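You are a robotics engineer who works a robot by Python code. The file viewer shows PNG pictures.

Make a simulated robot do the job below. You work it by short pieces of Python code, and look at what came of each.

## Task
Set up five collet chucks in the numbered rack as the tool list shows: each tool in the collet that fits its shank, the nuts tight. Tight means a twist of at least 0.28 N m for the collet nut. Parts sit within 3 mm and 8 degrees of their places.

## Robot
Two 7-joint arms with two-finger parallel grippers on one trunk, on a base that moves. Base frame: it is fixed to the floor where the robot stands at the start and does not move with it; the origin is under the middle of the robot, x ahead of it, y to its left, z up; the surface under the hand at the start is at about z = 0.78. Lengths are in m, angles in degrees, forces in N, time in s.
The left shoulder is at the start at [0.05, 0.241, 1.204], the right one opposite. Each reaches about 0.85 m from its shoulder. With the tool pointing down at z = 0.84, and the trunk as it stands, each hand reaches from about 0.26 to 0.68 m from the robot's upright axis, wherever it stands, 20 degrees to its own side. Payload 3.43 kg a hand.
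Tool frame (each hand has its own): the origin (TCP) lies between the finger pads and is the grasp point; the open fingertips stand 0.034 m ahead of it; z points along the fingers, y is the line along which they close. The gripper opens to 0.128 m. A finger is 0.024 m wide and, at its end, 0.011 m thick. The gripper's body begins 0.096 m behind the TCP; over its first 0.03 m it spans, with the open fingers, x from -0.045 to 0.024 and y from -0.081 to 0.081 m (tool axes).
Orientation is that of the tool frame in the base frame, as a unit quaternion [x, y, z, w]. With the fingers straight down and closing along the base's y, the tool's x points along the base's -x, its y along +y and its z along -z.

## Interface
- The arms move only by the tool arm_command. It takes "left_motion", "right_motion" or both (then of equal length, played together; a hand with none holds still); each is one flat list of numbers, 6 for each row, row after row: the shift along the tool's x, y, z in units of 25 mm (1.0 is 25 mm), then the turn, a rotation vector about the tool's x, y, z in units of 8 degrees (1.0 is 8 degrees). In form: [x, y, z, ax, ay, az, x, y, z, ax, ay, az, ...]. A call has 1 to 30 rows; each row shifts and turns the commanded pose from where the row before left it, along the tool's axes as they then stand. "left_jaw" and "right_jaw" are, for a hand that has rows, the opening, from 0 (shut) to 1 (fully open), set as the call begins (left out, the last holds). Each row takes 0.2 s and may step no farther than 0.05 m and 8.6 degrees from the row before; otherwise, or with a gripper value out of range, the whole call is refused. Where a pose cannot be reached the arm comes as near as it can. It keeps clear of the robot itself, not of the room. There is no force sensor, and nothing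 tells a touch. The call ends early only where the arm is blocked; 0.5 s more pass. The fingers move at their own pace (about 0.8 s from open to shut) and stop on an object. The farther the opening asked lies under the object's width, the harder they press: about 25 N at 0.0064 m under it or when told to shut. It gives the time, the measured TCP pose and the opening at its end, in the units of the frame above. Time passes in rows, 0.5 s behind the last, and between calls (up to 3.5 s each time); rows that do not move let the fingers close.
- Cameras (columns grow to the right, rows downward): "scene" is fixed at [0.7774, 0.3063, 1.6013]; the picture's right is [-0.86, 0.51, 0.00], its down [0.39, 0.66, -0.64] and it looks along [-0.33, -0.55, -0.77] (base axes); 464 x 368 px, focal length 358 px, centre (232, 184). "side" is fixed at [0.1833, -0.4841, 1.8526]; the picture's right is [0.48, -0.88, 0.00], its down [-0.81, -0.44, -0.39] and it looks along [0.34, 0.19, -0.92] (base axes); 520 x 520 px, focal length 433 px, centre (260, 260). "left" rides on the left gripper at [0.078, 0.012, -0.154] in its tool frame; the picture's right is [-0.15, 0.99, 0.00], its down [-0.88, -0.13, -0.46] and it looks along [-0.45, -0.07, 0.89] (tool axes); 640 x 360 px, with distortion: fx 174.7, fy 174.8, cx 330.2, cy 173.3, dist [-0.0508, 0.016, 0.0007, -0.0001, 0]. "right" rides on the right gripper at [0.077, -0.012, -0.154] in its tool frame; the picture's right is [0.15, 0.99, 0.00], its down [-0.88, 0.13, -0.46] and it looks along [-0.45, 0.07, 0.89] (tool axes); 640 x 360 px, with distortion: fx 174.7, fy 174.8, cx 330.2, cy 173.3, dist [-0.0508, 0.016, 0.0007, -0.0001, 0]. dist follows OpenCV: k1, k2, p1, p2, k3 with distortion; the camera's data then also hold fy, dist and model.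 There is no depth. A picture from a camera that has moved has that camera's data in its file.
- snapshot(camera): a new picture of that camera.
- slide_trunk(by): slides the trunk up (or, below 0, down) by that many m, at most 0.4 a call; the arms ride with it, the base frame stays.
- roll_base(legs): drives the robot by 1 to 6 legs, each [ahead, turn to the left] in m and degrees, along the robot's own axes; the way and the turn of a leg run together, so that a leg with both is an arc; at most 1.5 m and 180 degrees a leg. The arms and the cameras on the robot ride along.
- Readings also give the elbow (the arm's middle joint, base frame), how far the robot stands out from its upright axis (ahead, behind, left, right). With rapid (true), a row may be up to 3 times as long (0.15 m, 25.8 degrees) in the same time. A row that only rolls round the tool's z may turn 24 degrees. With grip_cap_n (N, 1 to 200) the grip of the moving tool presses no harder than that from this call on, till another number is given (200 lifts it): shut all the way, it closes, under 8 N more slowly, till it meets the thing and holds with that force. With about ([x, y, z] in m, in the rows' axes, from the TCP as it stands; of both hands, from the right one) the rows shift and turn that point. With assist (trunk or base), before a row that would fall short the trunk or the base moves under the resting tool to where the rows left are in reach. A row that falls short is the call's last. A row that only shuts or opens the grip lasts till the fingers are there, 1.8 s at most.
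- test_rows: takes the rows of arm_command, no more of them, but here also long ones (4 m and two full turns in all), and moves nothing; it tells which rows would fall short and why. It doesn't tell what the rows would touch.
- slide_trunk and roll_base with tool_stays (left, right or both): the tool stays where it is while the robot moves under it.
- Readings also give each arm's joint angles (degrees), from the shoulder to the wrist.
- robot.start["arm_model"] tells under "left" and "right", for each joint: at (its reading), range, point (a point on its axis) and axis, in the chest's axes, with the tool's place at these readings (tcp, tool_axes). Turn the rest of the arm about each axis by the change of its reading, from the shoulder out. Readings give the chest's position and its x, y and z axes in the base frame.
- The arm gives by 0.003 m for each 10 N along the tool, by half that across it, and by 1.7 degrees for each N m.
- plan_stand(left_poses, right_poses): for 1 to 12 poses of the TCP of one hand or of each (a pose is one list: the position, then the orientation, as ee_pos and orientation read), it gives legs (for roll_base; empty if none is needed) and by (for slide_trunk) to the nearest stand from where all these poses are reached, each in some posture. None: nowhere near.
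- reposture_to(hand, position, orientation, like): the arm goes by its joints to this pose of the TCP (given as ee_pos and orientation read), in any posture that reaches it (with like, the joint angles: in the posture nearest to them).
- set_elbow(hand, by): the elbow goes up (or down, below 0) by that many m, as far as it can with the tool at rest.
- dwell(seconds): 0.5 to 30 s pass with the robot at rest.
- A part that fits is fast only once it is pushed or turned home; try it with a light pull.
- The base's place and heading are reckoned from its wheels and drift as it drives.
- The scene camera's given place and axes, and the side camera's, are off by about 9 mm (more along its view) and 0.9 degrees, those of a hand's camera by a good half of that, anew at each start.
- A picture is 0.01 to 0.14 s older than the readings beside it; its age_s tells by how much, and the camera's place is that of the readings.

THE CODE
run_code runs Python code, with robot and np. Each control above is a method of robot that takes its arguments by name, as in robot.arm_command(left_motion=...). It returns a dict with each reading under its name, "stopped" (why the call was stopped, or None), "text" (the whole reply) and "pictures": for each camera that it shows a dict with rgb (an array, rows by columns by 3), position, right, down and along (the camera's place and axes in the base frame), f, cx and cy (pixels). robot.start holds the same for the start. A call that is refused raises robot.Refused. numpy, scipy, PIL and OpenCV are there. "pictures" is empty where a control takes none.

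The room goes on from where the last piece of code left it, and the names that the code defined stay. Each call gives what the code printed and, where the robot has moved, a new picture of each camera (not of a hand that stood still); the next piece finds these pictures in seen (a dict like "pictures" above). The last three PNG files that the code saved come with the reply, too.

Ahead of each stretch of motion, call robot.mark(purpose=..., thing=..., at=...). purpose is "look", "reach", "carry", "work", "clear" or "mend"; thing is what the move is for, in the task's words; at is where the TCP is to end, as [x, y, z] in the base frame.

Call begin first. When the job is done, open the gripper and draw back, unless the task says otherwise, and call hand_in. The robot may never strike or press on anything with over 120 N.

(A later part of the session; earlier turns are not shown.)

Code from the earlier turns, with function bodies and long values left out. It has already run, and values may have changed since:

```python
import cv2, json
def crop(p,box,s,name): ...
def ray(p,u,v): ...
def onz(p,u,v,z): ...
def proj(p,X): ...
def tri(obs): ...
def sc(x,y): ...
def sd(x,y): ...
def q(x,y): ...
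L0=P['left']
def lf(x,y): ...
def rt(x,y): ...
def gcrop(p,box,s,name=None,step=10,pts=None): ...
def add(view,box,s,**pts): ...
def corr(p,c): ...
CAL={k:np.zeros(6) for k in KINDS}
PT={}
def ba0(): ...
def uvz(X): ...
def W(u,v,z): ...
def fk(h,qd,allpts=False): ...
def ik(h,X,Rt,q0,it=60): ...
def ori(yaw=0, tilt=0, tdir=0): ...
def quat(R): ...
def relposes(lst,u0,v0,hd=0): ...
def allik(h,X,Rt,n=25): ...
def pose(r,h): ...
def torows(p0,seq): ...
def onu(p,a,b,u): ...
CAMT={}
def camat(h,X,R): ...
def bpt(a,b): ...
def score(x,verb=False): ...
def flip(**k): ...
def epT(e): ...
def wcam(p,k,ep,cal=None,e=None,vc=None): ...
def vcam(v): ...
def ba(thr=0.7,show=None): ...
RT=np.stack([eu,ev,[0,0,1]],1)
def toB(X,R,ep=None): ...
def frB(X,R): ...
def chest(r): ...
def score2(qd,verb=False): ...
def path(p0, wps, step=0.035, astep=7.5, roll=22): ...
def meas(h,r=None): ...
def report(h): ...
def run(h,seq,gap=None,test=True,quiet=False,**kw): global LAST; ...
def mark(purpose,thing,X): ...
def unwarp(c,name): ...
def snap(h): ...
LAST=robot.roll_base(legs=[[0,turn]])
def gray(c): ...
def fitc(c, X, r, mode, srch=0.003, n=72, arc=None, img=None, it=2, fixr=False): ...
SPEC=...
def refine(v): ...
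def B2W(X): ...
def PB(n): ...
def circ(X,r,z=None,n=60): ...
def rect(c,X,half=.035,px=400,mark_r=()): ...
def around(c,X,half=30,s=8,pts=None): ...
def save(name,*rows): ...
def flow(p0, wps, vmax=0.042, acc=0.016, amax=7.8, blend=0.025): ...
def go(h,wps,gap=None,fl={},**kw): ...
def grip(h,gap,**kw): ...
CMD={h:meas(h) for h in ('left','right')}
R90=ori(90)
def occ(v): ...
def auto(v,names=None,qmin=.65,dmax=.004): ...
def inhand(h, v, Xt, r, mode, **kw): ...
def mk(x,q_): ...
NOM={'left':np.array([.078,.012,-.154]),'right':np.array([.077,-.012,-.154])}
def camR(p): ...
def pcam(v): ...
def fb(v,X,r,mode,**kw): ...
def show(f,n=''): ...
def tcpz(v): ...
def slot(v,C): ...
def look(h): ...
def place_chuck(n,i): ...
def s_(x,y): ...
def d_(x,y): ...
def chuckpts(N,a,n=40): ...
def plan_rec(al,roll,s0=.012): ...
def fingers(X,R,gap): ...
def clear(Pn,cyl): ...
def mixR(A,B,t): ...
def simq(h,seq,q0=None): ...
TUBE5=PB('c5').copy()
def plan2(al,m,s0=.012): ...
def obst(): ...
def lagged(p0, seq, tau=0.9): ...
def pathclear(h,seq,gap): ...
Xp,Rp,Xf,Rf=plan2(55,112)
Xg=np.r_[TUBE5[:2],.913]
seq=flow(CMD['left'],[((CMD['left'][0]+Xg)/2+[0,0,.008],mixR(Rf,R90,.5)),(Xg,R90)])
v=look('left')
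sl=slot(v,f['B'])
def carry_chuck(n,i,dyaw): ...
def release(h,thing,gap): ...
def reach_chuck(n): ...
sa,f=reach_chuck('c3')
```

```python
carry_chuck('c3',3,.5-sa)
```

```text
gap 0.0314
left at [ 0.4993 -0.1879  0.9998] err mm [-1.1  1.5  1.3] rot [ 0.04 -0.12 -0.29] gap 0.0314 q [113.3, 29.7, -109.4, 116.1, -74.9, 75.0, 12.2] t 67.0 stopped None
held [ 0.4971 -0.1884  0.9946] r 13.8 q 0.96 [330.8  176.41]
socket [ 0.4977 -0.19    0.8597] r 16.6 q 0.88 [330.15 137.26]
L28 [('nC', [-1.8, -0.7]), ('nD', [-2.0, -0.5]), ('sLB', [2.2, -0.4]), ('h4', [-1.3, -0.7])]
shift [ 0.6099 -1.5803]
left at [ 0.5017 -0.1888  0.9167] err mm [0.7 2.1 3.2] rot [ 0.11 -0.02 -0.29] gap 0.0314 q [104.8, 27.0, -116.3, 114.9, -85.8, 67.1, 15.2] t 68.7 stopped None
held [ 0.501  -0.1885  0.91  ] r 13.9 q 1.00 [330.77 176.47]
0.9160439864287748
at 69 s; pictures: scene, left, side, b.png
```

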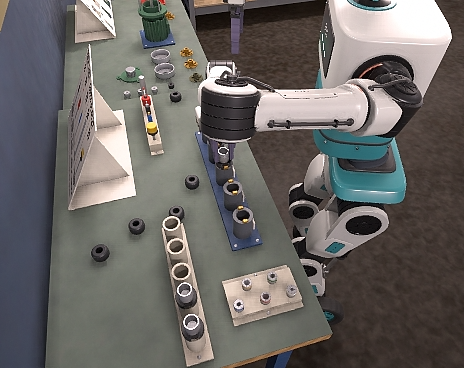

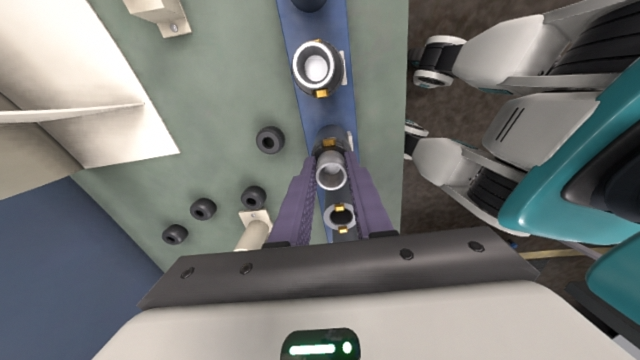

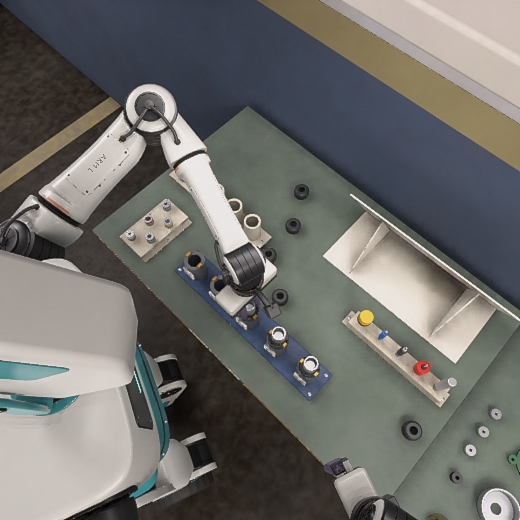

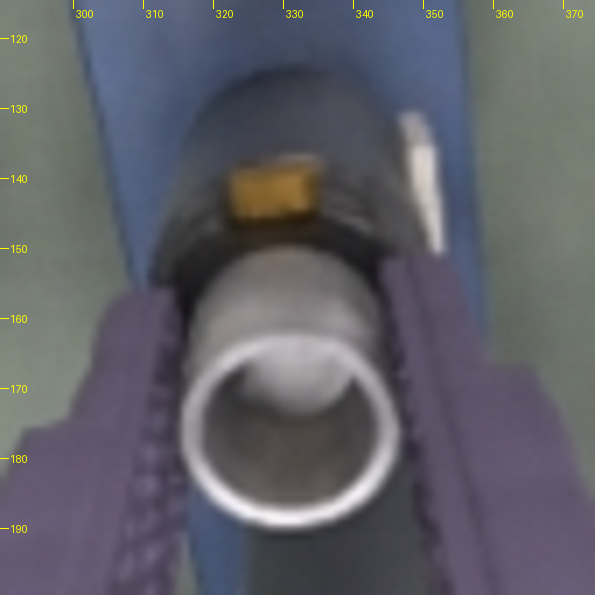

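```python
release('left','collet chuck',.052)
sa,f=reach_chuck('c2'); assert abs(sa)<5 and abs(f['uv'][1]-176.8)<3
carry_chuck('c2',2,.5-sa)
```

```text
L30 [('r2', [-1.3, 0.6]), ('nA', [-0.7, 0.5]), ('nB', [-0.2, 0.1]), ('nC', [-0.9, 0.1]), ('nD', [-1.5, 0.2]), ('h4', [-0.9, 0.1]), ('h3', [-0.3, -0.1])]
left at [0.6768 0.1798 0.9137] err mm [-0.8  0.7  0.7] rot [ 0.11 -0.02 -0.16] gap 0.0523 q [107.1, 80.8, -119.4, 94.2, -88.3, 77.3, -56.3] t 73.1 stopped None
c2 [0.6767 0.1799 0.9084] r 13.9 q 1.00 [331.5  177.25]
slot [[1.0, 46.0], [1.0, 44.0]]
L31 [('c2', [-0.4, 0.8]), ('kw', [-0.5, -0.2]), ('kb', [-0.0, -0.1]), ('kg', [-0.2, -0.2]), ('ko', [-0.1, 0.1]), ('kr', [-0.1, 0.2]), ('sLB', [-0.4, 0.5])]
gap 0.0316
left at [ 0.499  -0.0936  0.9991] err mm [-1.   0.9  0.6] rot [-0.21 -0.07 -0.24] gap 0.0314 q [114.8, 49.3, -110.8, 129.4, -78.6, 78.7, 6.8] t 77.8 stopped None
held [ 0.4989 -0.0937  0.9935] r 13.8 q 0.96 [330.8  176.79]
socket [ 0.4983 -0.0946  0.86  ] r 16.6 q 1.00 [330.86 138.21]
L32 [('nB', [0.3, -0.2]), ('nC', [-0.3, -0.2]), ('nD', [-0.8, 0.0]), ('ko', [0.1, 0.4]), ('h3', [0.3, -0.5])]
shift [-0.5943 -0.9326]
left at [ 0.4992 -0.0945  0.9158] err mm [-0.1  0.9  2.3] rot [-0.12 -0.14 -0.08] gap 0.0314 q [104.8, 46.9, -117.9, 128.6, -92.8, 70.4, 10.4] t 79.3 stopped None
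held [ 0.4992 -0.0953  0.91  ] r 13.8 q 1.00 [330.84 176.81]
0.9152939864287749
at 79 s; pictures: scene, left, side, a.png, b.png
```

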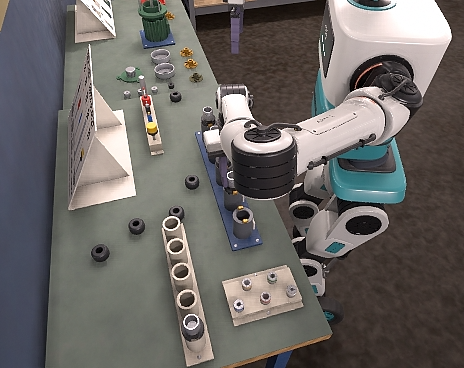

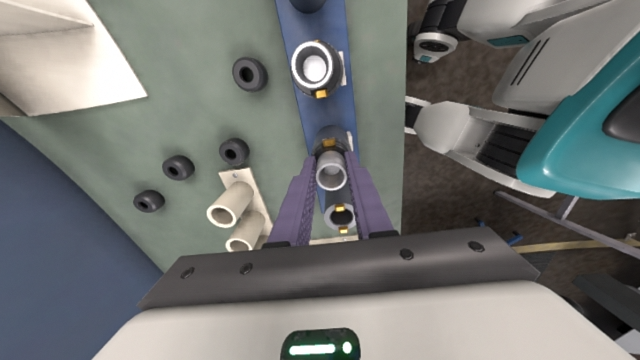

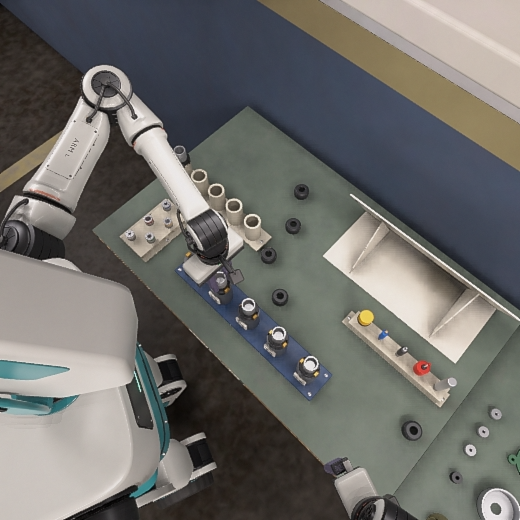

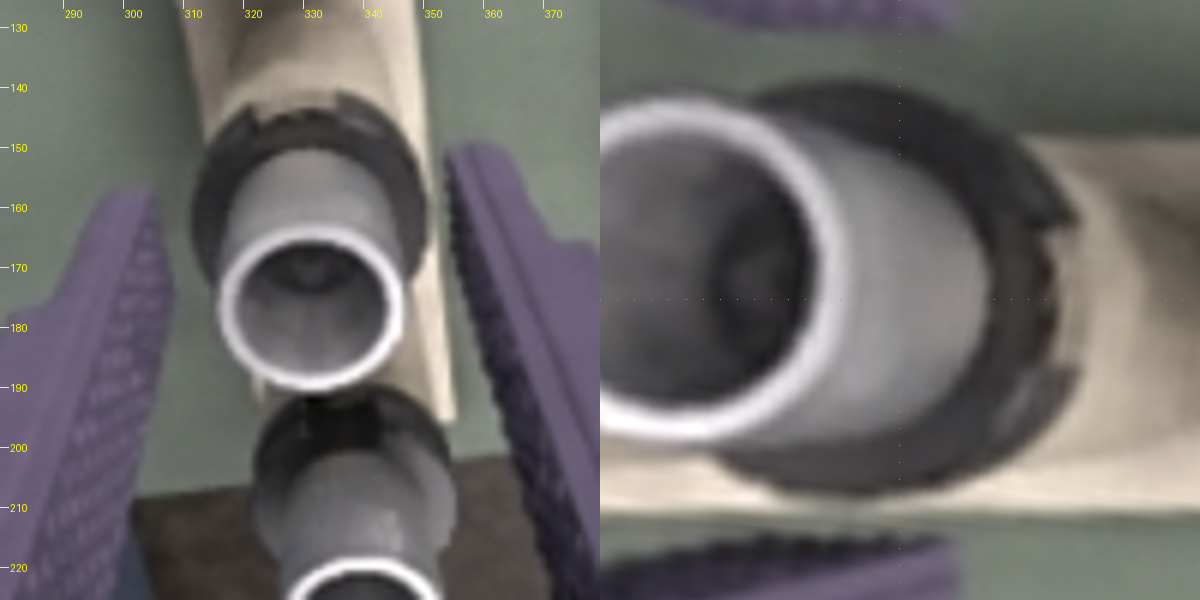

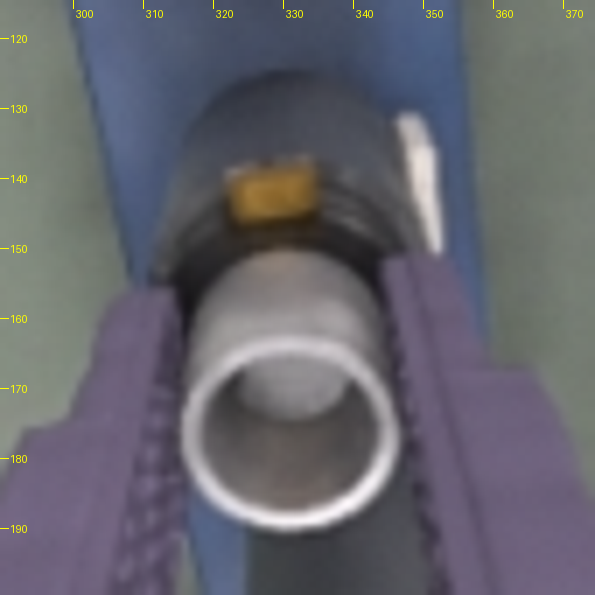

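```python
release('left','collet chuck',.052)
sa,f=reach_chuck('c1'); assert abs(sa)<5 and abs(f['uv'][1]-176.8)<3
carry_chuck('c1',1,.5-sa)
```

```text
L34 [('r1', [-1.5, -0.3]), ('nA', [0.5, -0.9]), ('nB', [-0.4, -1.2]), ('nC', [-1.0, -1.2]), ('nD', [-1.6, -0.8]), ('h3', [-0.6, -1.4]), ('h2', [-1.2, -1.0])]
left at [0.6779 0.2456 0.9134] err mm [ 0.7 -1.2  0.4] rot [-0.03 -0.21 -0.32] gap 0.0525 q [102.9, 86.8, -113.5, 88.1, -88.9, 79.2, -67.9] t 83.8 stopped None
c1 [0.6767 0.2481 0.9084] r 13.9 q 1.00 [331.87 176.72]
slot [[0.5, 46.0], [0.5, 43.0]]
L35 [('c1', [-0.0, 1.2]), ('kw', [0.4, 0.7]), ('kb', [0.7, 0.9]), ('kg', [0.8, 1.1]), ('ko', [0.8, 1.3]), ('kr', [0.8, 1.0])]
gap 0.0313
left at [0.4989 0.0018 0.9986] err mm [-0.4  1.6  0.1] rot [-0.14  0.02 -0.16] gap 0.0313 q [109.1, 72.6, -103.6, 137.4, -82.9, 88.9, -4.7] t 87.9 stopped None
held [0.5006 0.0029 0.9932] r 14.8 q 0.42 [331.03 178.47]
socket [ 0.4991 -0.0001  0.86  ] r 16.6 q 0.90 [331.45 137.95]
L36 [('nA', [0.9, 0.0]), ('nB', [0.6, -0.0]), ('nC', [0.8, -0.1]), ('kb', [0.2, -1.9]), ('ko', [0.8, -0.5]), ('kr', [0.9, -1.1]), ('sLF', [1.1, -0.0]), ('h2', [1.2, -0.5])]
shift [-1.4623 -3.0525]
Traceback (most recent call last):
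  File "code50", line 4, in <module>
    carry_chuck('c1',1,.5-sa)
    ~~~~~~~~~~~^^^^^^^^^^^^^^
  File "code46", line 12, in carry_chuck
    d=(ft['B']-fh['B'])[:2]; print('shift',d*1000); assert np.linalg.norm(d)<.005 and fh['q']>.8
                                                           ^^^^^^^^^^^^^^^^^^^^^^^^^^^^^^^^^^^^^
AssertionError
at 88 s; pictures: scene, left, side, a.png
```

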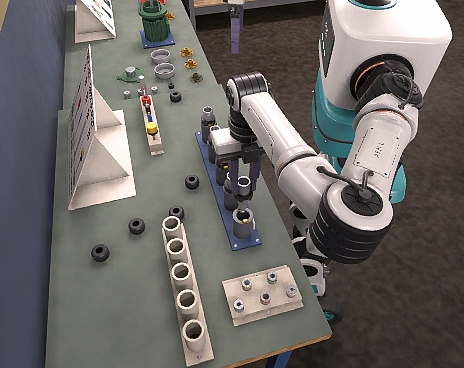

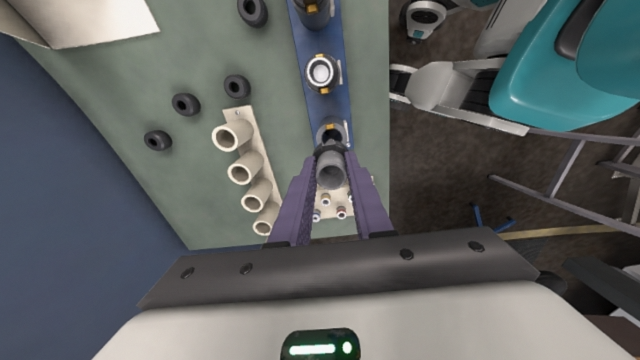

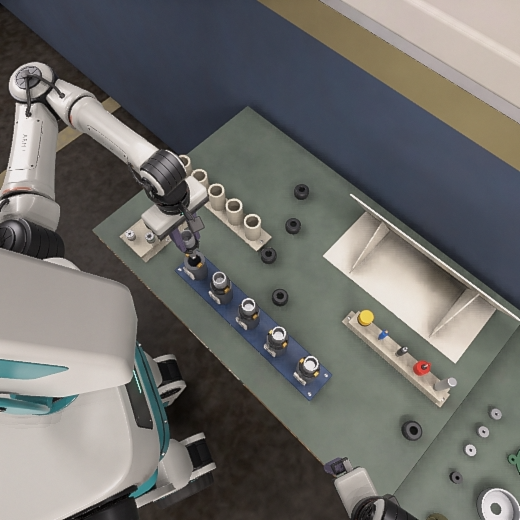

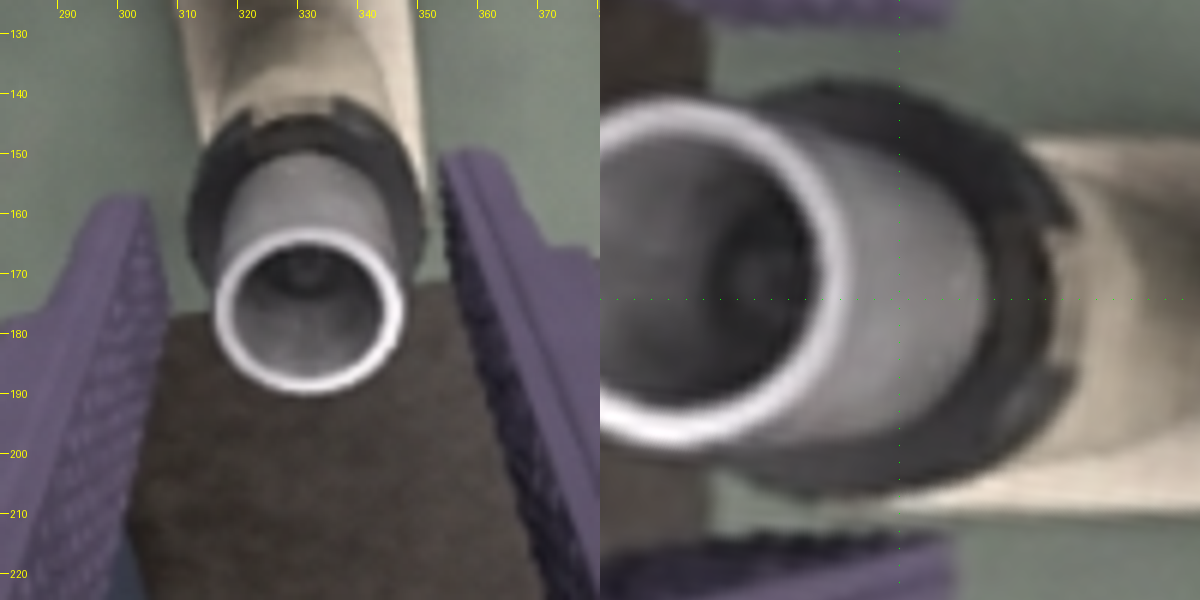

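```python
v='L36'; c=pcam(v); H=onz(c,330.85,176.7,tcpz(v)-.0052)@RT
gcrop(c,(295,115,370,200),10,'a.png',pts=proj(c,np.vstack([circ(H,.0158),circ(H,.012)])))
ft=fb(v,PB('r1'),.0166,1,arc=(165,375),fixr=True); d=(ft['B']-H)[:2]; print(d*1000)
```

```text
[-1.3698 -1.0779]
at 88 s; pictures: a.png
```

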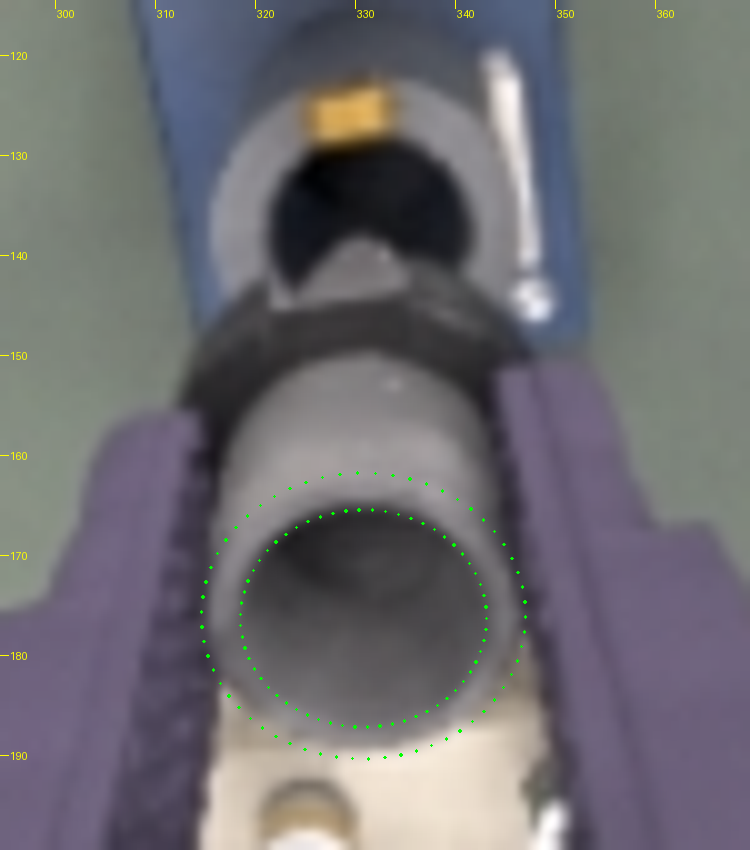

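```python
Re=CMD['left'][1]; Xe=np.r_[CMD['left'][0][:2]+d,.9135]
go('left',[(Xe+[0,0,.05],Re,.025),(Xe+[0,0,.014],Re,.02),(Xe,Re,.007)])
v=look('left'); print(tcpz(v)); gcrop(pcam(v),(290,115,375,200),7,'b.png'); SPEC.pop('r1'); PT['h1']=B2W(np.r_[PB('r1')[:2],.91]); SPEC['h1']=(.014,0)
ba(show=[])
for n in SPEC: print(n,PB(n))
c=vcam('L18'); gcrop(c,(350,0,490,125),9,'a.png',pts=proj(c,np.vstack([circ(PB(n),.011) for n in ('kb','ko')]+[circ(PB(n),.01,.798) for n in ('kb','ko')])))
c=vcam('L27'); gcrop(c,(380,125,500,205),10,'c.png')
```

```text
left at [ 0.4977 -0.0002  0.9154] err mm [-0.1  0.6  1.9] rot [-0.05 -0.05 -0.32] gap 0.0313 q [99.4, 71.0, -113.2, 136.9, -98.5, 77.9, -2.8] t 89.5 stopped None
0.914793986428775
scene [ 3.7 -3.2 -7.4] [0.21 0.19 0.16] +- [1.3 1.2 0.9]
side [3.6 0.8 1.2] [ 0.4  -0.32 -0.3 ] +- [1.6 1.8 0.9]
left [-0.3 -4.7  7.1] [-0.02  0.26 -0.49] +- [0.3 0.4 0.5]
right [-0.8  2.9 -9. ] [0.11 0.01 0.24] +- [0.5 0.7 0.7]
ep 1 [ 8.1 11.   0.2] [-0.09 -0.02  1.23]
ep 2 [ 6.8  6.3 -0.3] [0.05 0.06 0.72]
nA [ 0.8706 -0.0309  0.8031]
nB [ 0.7723 -0.0889  0.8028]
nC [ 0.6604 -0.1024  0.803 ]
nD [ 0.5959 -0.2051  0.803 ]
nE [ 0.5733 -0.6395  0.8025]
kw [0.4387 0.2017 0.816 ]
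kb [0.5674 0.203  0.8161]
kg [0.4707 0.158  0.8158]
ko [0.5348 0.1583 0.8161]
kr [0.5027 0.2019 0.8163]
sLF [0.4679 0.0388 0.7871]
sLB [0.5286 0.0392 0.7879]
sRF [ 0.4711 -0.4192  0.7866]
sRB [ 0.5308 -0.4188  0.7869]
h5 [ 0.5022 -0.3797  0.9099]
h4 [ 0.501  -0.2849  0.9093]
h3 [ 0.5008 -0.1903  0.91  ]
h2 [ 0.4999 -0.0953  0.9097]
h1 [0.4984 0.0003 0.91  ]
at 90 s; pictures: scene, left, side, b.png, a.png, c.png
```

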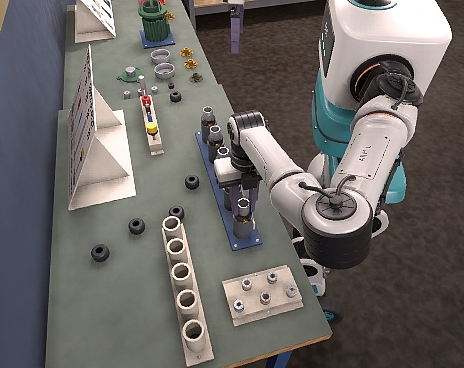

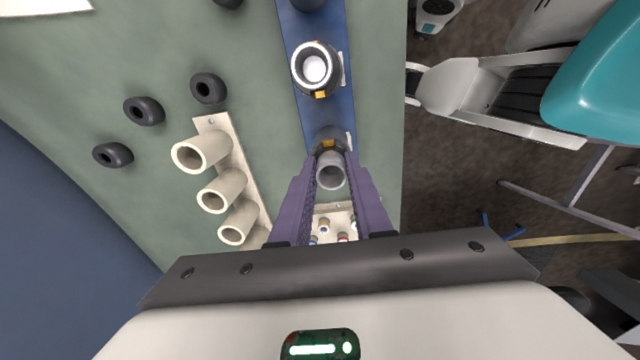

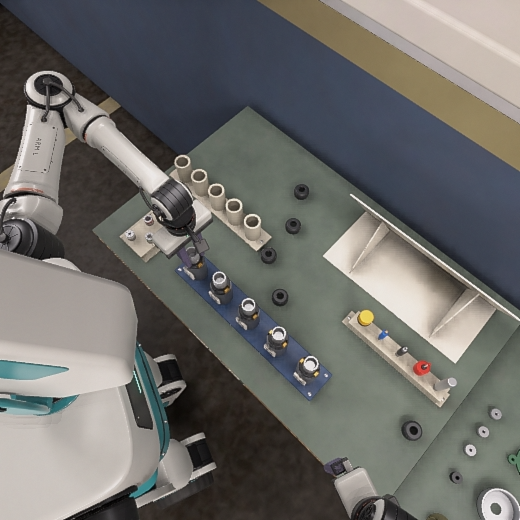

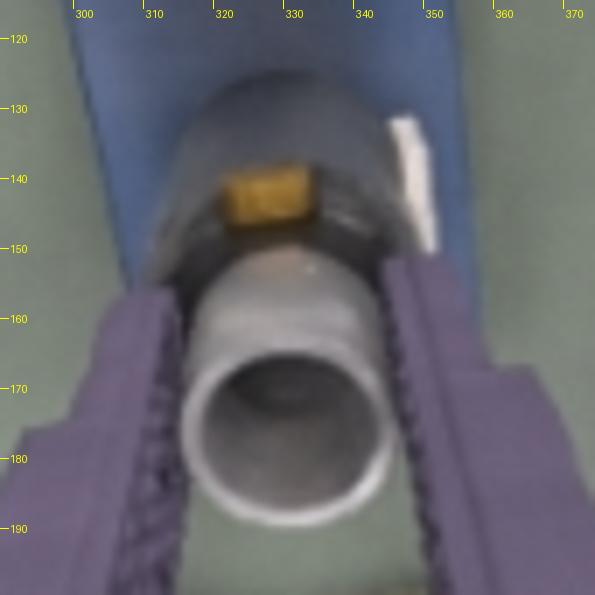

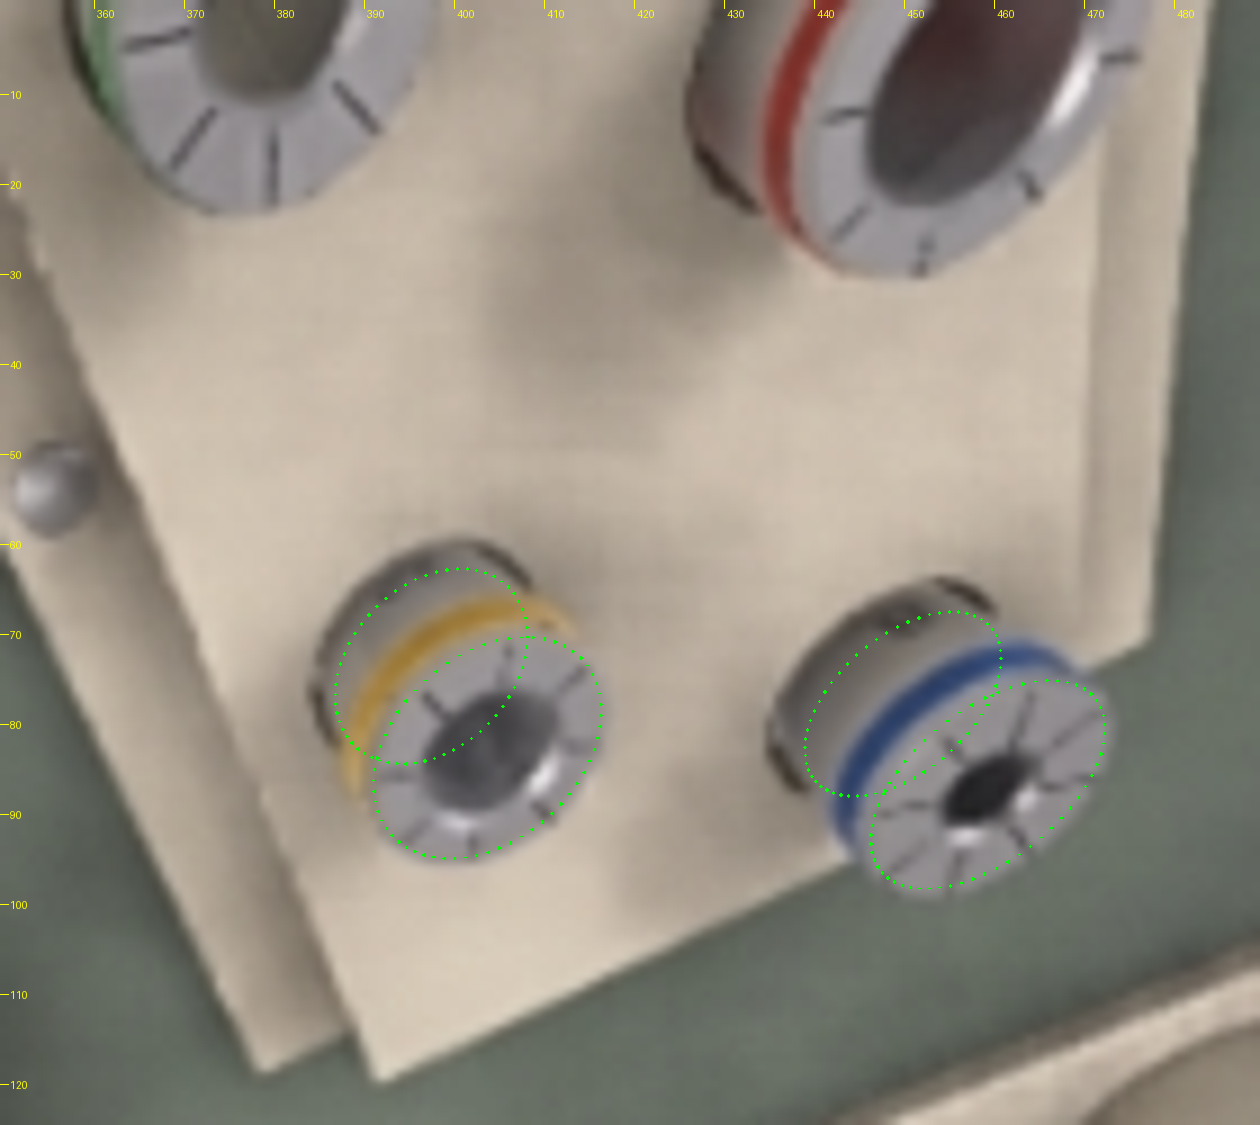

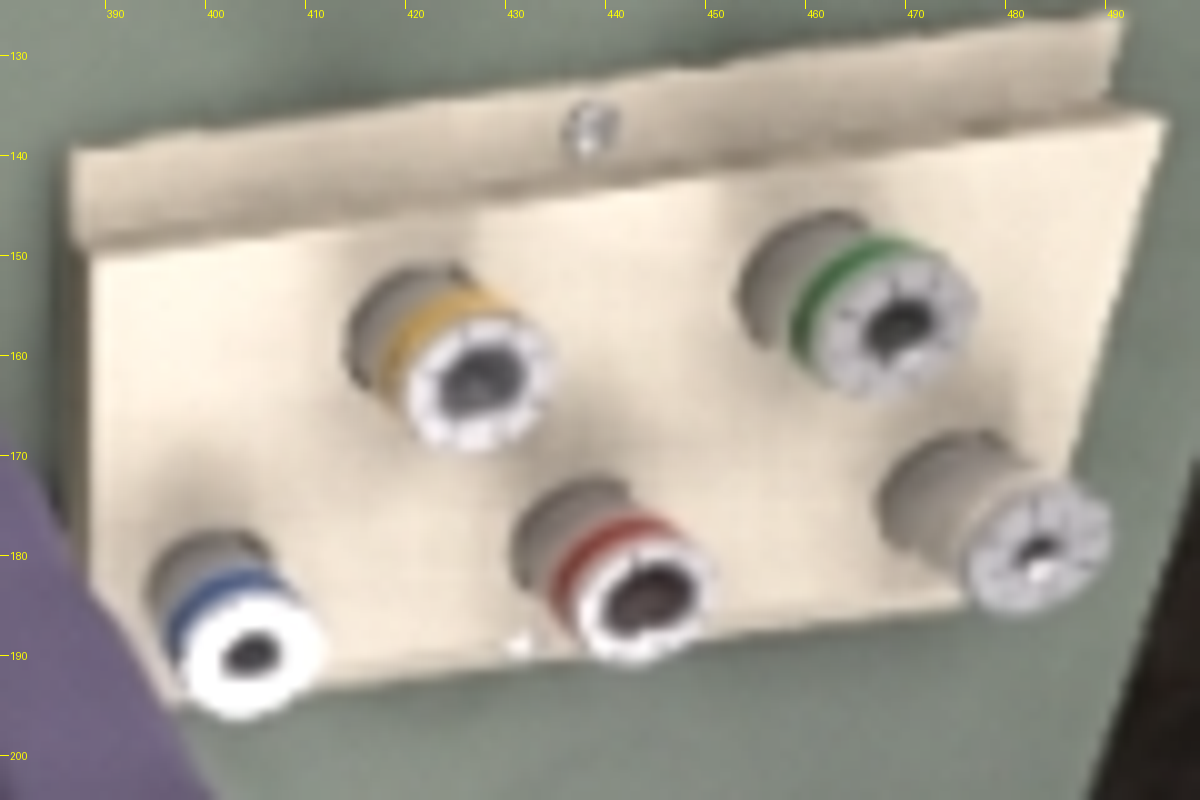

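```python
def label(v,i):
    c=vcam(v); C=PB('h%d'%i); a,b=np.meshgrid(np.linspace(.03,-.03,240),np.linspace(.86,.80,240))
    uv=proj(c,B2W(np.stack([np.full_like(a,C[0]-.0285),C[1]+a,b],-1).reshape(-1,3))).reshape(240,240,2).astype(np.float32)
    return cv2.remap(c['rgb'],uv[...,0],uv[...,1],cv2.INTER_CUBIC)
save('a.png',*[[label(v,i) for i in range(1,6)] for v in ('R4','L18','R0','L0')])
```

```text
at 90 s; pictures: a.png
```

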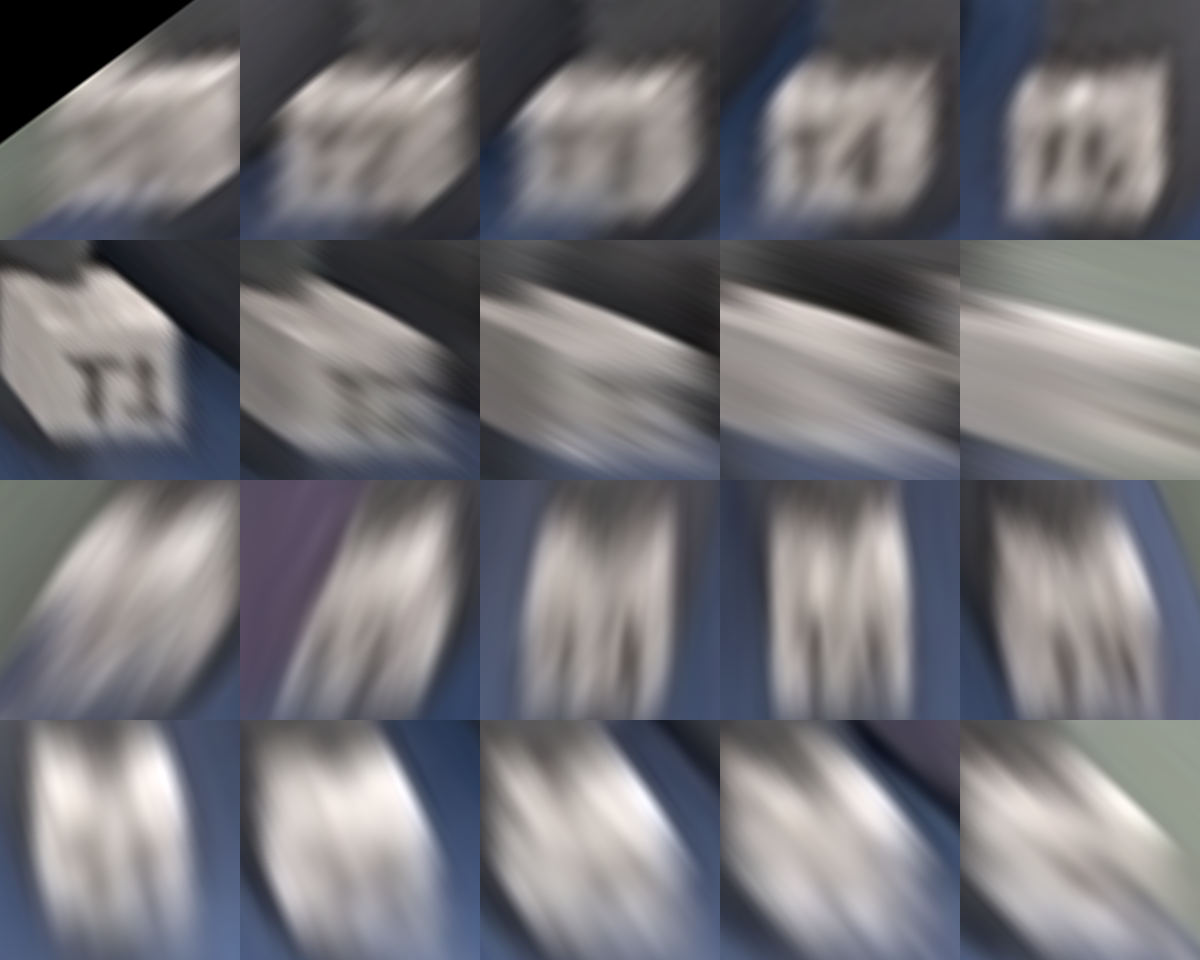

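```python
release('left','collet chuck',.044)
def reach_collet(n,name):
    C=PB(n); Xg=np.r_[C[:2]+[.0003,-.0005],.8425]; X0,R0_=CMD['left']
    mark('reach',name,Xg)
    seq=flow(CMD['left'],[(np.r_[X0[:2],.985],R0_,.028),(np.r_[Xg[:2]+(X0[:2]-Xg[:2])*min(.5,.1/np.linalg.norm(X0[:2]-Xg[:2])),.98],R90),(np.r_[Xg[:2],.92],R90),(Xg+[0,0,.02],R90,.028),(Xg,R90,.012)])
    run('left',seq)
    v=look('left'); f=fb(v,C,*SPEC[n]); show(f,n); auto(v)
    save('a.png',[around(pcam(v),C,40,8)]); return v,f
v,f=reach_collet('kb','collet')
X,R=CMD['left']; print(proj(wcam(camat('left',*frB(X,R)),'left',2),B2W(X+[0,0,-.0265])))
```

```text
L38 [('nA', [-0.9, 1.9]), ('nB', [-1.0, 1.6]), ('nC', [-1.0, 1.6]), ('kg', [-0.8, 2.9]), ('ko', [-1.1, 2.7]), ('h2', [-1.1, 1.7]), ('h1', [-1.0, 1.1])]
left at [0.5691 0.203  0.8421] err mm [ 1.4  0.5 -0.4] rot [-0.03 -0.01 -0.32] gap 0.0444 q [94.5, 98.0, -118.2, 113.9, -100.7, 68.5, -50.8] t 93.4 stopped None
kb [0.5677 0.2041 0.8161] r 4.5 q 1.00 [332.07 167.86]
L39 [('kw', [0.9, 0.8]), ('kb', [0.3, 1.1]), ('kg', [1.0, 1.0]), ('ko', [0.0, 0.9]), ('kr', [0.4, 1.4])]
[[331.8666 166.2731]]
at 93 s; pictures: scene, left, side, a.png
```

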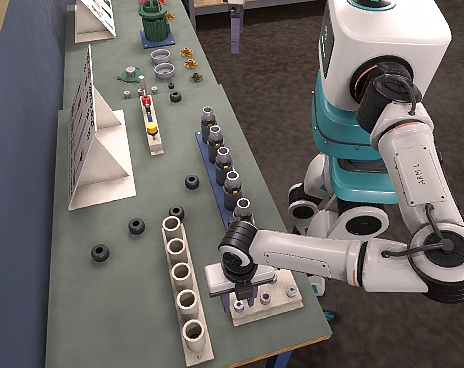

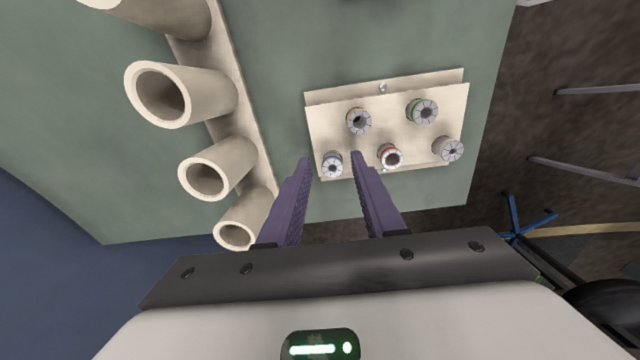

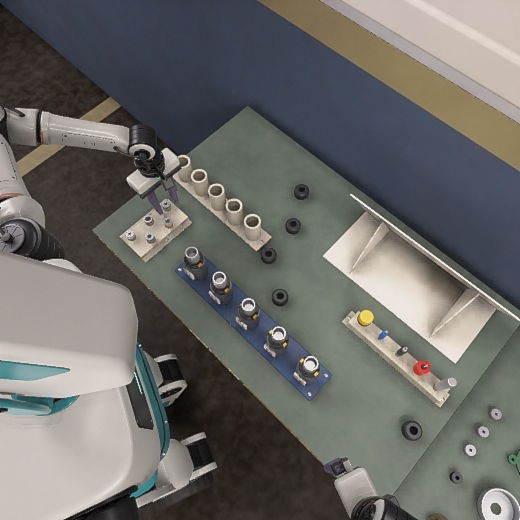

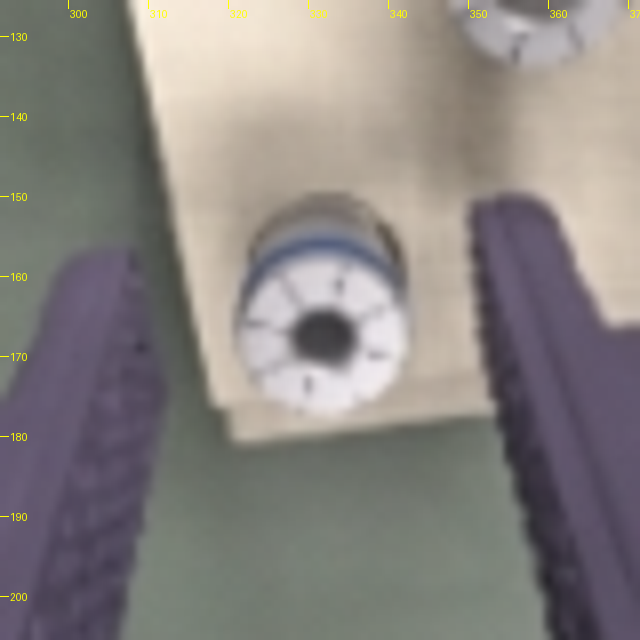

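```python
def tcam(h):
    # calibrated camera in tool axes
    o=dict(L0); o['position']=NOM[h].copy(); o['right'],o['down'],o['along']=CAMT[h][1].T; return corr(o,CAL[h])
def intool(h,uv,z): return onz(tcam(h),*uv,z)
print(intool('left',(330.85,176.7),.0052),intool('left',f['uv'],.0262))
Y0={'left':intool('left',(330.85,176.7),.0052)[1]}
def close_on(h,uv,z,gap=0,**kw):
    p=intool(h,uv,z); X,R=CMD[h]; d=R@[p[0]*.8,p[1]-Y0[h],0]; print('centre by',(d*1000).round(1)); assert np.linalg.norm(d)<.005
    run(h,[(X+d,R)]*3,gap,test=False,quiet=True,**kw); print('gap',LAST[h+'_finger_gap'])
close_on('left',f['uv'],.0262)
def carry_collet(n,i):
    sp=SPEC.pop(n); Xg=CMD['left'][0]; H=PB('h%d'%i); Xe=np.r_[H[:2]+[0,-.0005],.945]
    mark('carry','collet',Xe)
    far=np.linalg.norm(H[:2]-Xg[:2])
    go('left',[(Xg+[0,0,.07],R90,.025),(np.r_[Xg[:2]+(H[:2]-Xg[:2])*.075/far,1.02],R90),(Xe+[0,0,.072],R90),(Xe+[0,0,.047],R90,.018)],fl=dict(blend=.025))
    v=look('left'); Xm=meas('left')[0]
    fh=fb(v,np.r_[Xm[:2],tcpz(v)-.0262],*sp); show(fh,'held')
    ft=fb(v,H,.014,0,arc=(170,370),fixr=True); show(ft,'chuck')
    auto(v,[k for k in SPEC if k!='h%d'%i])
    gcrop(pcam(v),(295,120,370,195),9,'a.png',pts=np.vstack([fh['pts'],ft['pts']])); return v,fh,ft
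v,fh,ft=carry_collet('kb',5)
```

```text
[-0.0012  0.0014  0.0052] [-0.0018  0.0027  0.0262]
centre by [-1.3  1.4  0. ]
gap 0.0221
left at [ 0.5022 -0.3792  0.9936] err mm [0.  1.  1.6] rot [-0.1  -0.11 -0.32] gap 0.0221 q [100.9, -3.9, -99.1, 73.3, -76.9, 83.8, 6.7] t 98.9 stopped None
held [ 0.5016 -0.3801  0.967 ] r 4.6 q 0.89 [330.8  166.69]
chuck [ 0.5014 -0.3784  0.9099] r 14.0 q 0.58 [330.99 150.3 ]
L40 [('sRF', [-0.6, 1.2]), ('sRB', [-0.7, 1.1])]
at 99 s; pictures: scene, left, side, a.png
```

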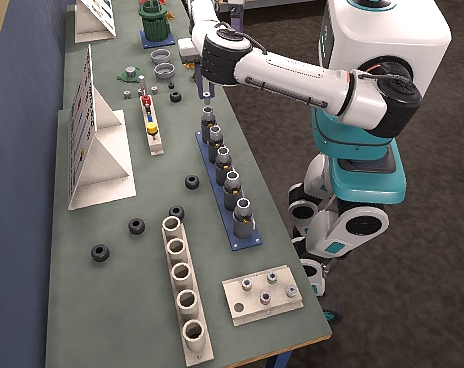

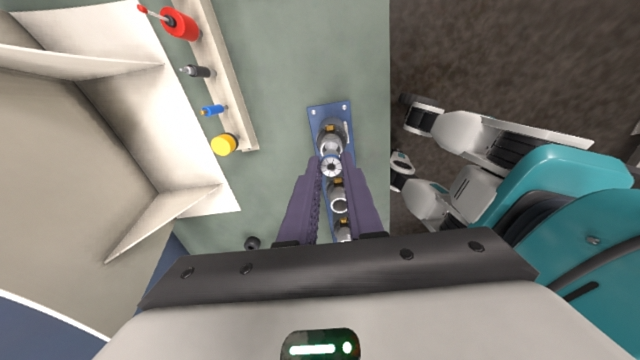

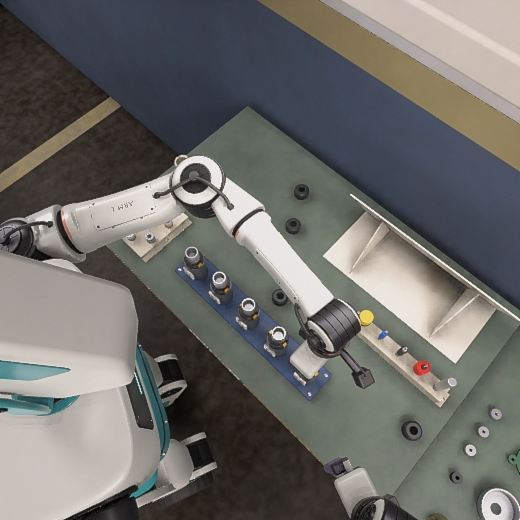

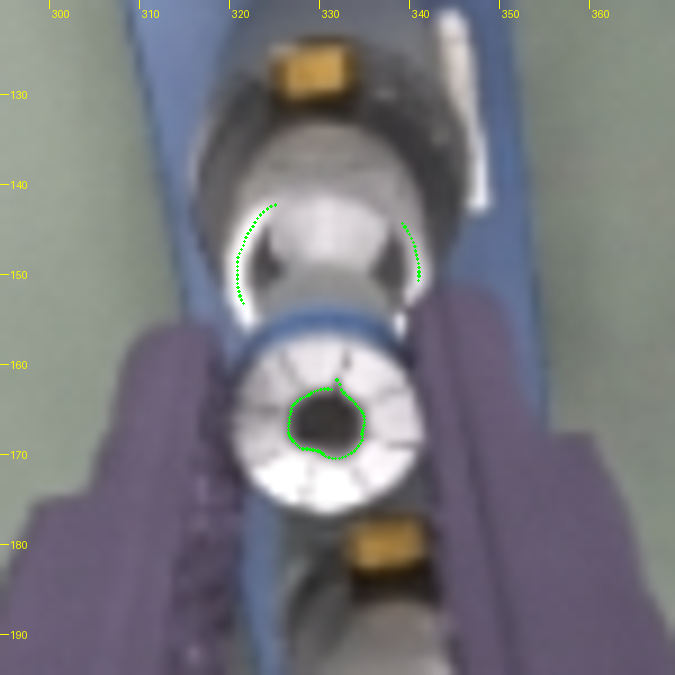

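```python
def seat_collet(i,d,zc=.9445):
    Xe=np.r_[CMD['left'][0][:2]+d,zc]
    go('left',[(Xe+[0,0,.032],R90,.015),(Xe+[0,0,.008],R90,.014),(Xe,R90,.006)])
    v=look('left'); print(tcpz(v)); return v
v=seat_collet(5,(ft['B']-fh['B'])[:2])
show(fb(v,np.r_[PB('h5')[:2],tcpz(v)-.0262],.0045,1),'held')
SPEC.pop('h5')
v2=release('left','collet',.044); f=fb(v2,np.r_[PB('h5')[:2],.917],.0045,1); show(f,'after')
Rx=wcam(snap('right'),'right',2)
save('a.png',[around(pcam(v),PB('h5'),30,8),around(pcam(v2),PB('h5'),30,8),around(Rx,PB('h5'),20,12,circ(PB('h5'),.0115,.917))])
```

```text
left at [ 0.5029 -0.3799  0.9464] err mm [ 0.9 -1.4  1.9] rot [-0.1  -0.11 -0.16] gap 0.0221 q [96.6, -3.9, -102.3, 73.9, -80.2, 79.6, 7.4] t 100.3 stopped None
0.9466033126721759
held [ 0.5012 -0.3787  0.9204] r 4.7 q 0.89 [330.82 166.77]
L42 [('sRF', [0.2, 0.8]), ('h4', [0.3, 1.9])]
after [ 0.5026 -0.3773  0.917 ] r 4.6 q 0.94 [330.87 167.03]
at 101 s; pictures: scene, left, side, a.png
```

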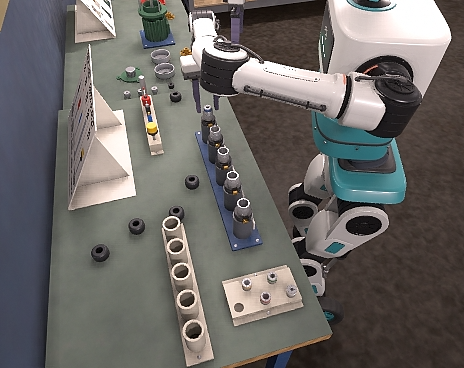

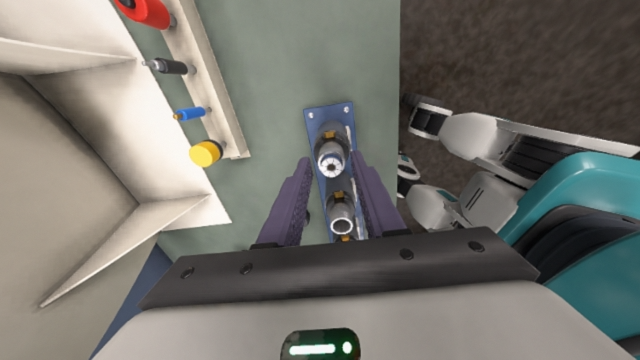

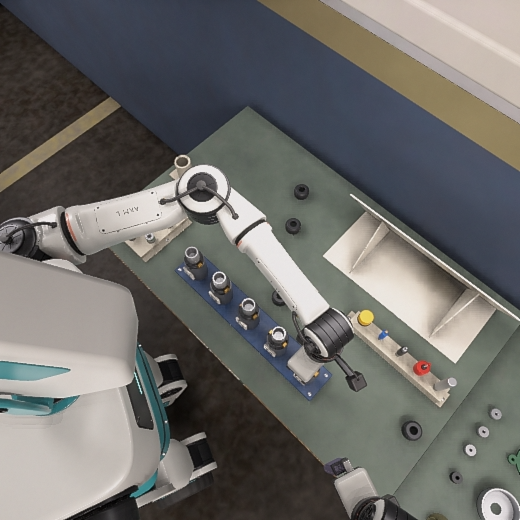

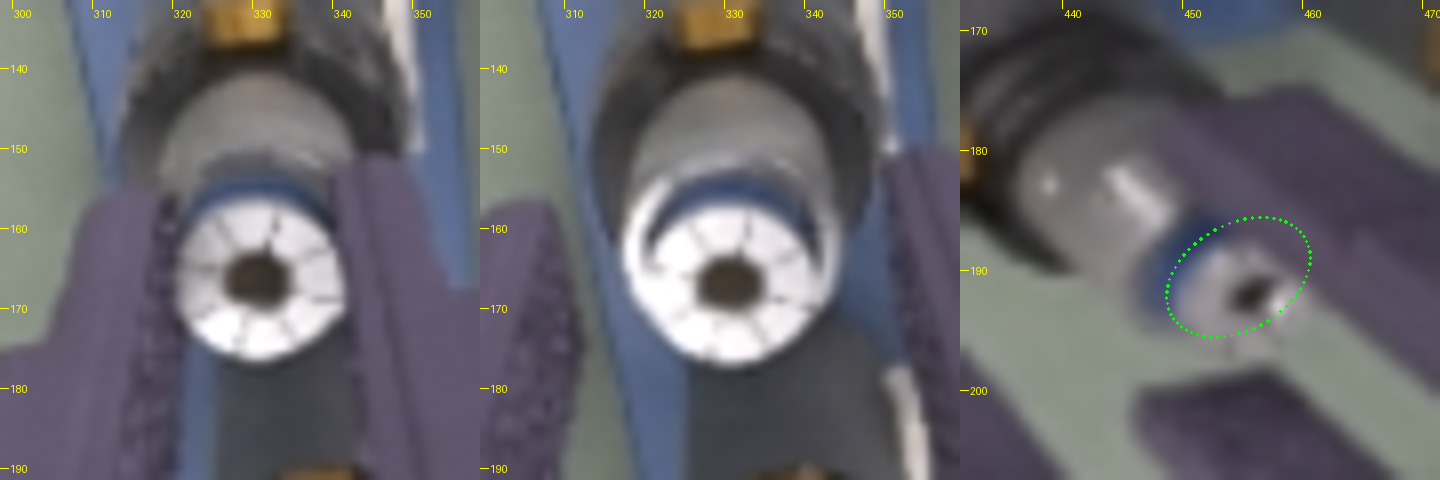

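```python
def seated(n,i,r):
    PT['q%d'%i]=B2W(np.r_[PB('h%d'%i)[:2],.92]); SPEC['q%d'%i]=(r,1)
seated('kb',5,.0046)
KR={'kr':.0075,'kw':.0035,'ko':.0065,'kg':.0055}
for k in KR: SPEC[k]=(KR[k],1)
def fetch_collet(n,i):
    v,f=reach_collet(n,'collet'); assert f['q']>.7
    close_on('left',f['uv'],.0262); assert .02<LAST['left_finger_gap']<.025
    v,fh,ft=carry_collet(n,i); return v,fh,ft
v,fh,ft=fetch_collet('kr',4)
```

```text
left at [0.5043 0.2002 0.8428] err mm [ 1.3 -1.2  0.3] rot [-0.1  -0.11 -0.16] gap 0.0441 q [103.1, 110.6, -126.6, 126.1, -108.7, 73.3, -49.1] t 105.7 stopped None
kr [0.5032 0.2025 0.8163] r 7.6 q 0.89 [332.41 168.  ]
L43 [('kw', [0.8, 0.7]), ('kg', [0.7, 0.3]), ('ko', [0.3, 0.3]), ('kr', [0.5, 0.6])]
centre by [-1.7  1.6  0. ]
gap 0.0219
left at [ 0.5013 -0.2856  0.9932] err mm [ 0.3 -0.2  1.2] rot [-0.1  -0.11 -0.16] gap 0.0219 q [102.4, 13.8, -99.3, 97.5, -79.0, 82.2, 13.2] t 110.8 stopped None
held [ 0.501  -0.2863  0.9665] r 7.5 q 0.90 [330.94 166.66]
chuck [ 0.502  -0.2837  0.9093] r 14.0 q 0.61 [330.4  150.95]
L44 [('nC', [1.1, 0.3]), ('nD', [0.7, 0.6]), ('sRF', [0.5, 1.1]), ('sRB', [0.8, 0.9]), ('q5', [0.7, 1.3])]
at 111 s; pictures: scene, left, side, a.png
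```

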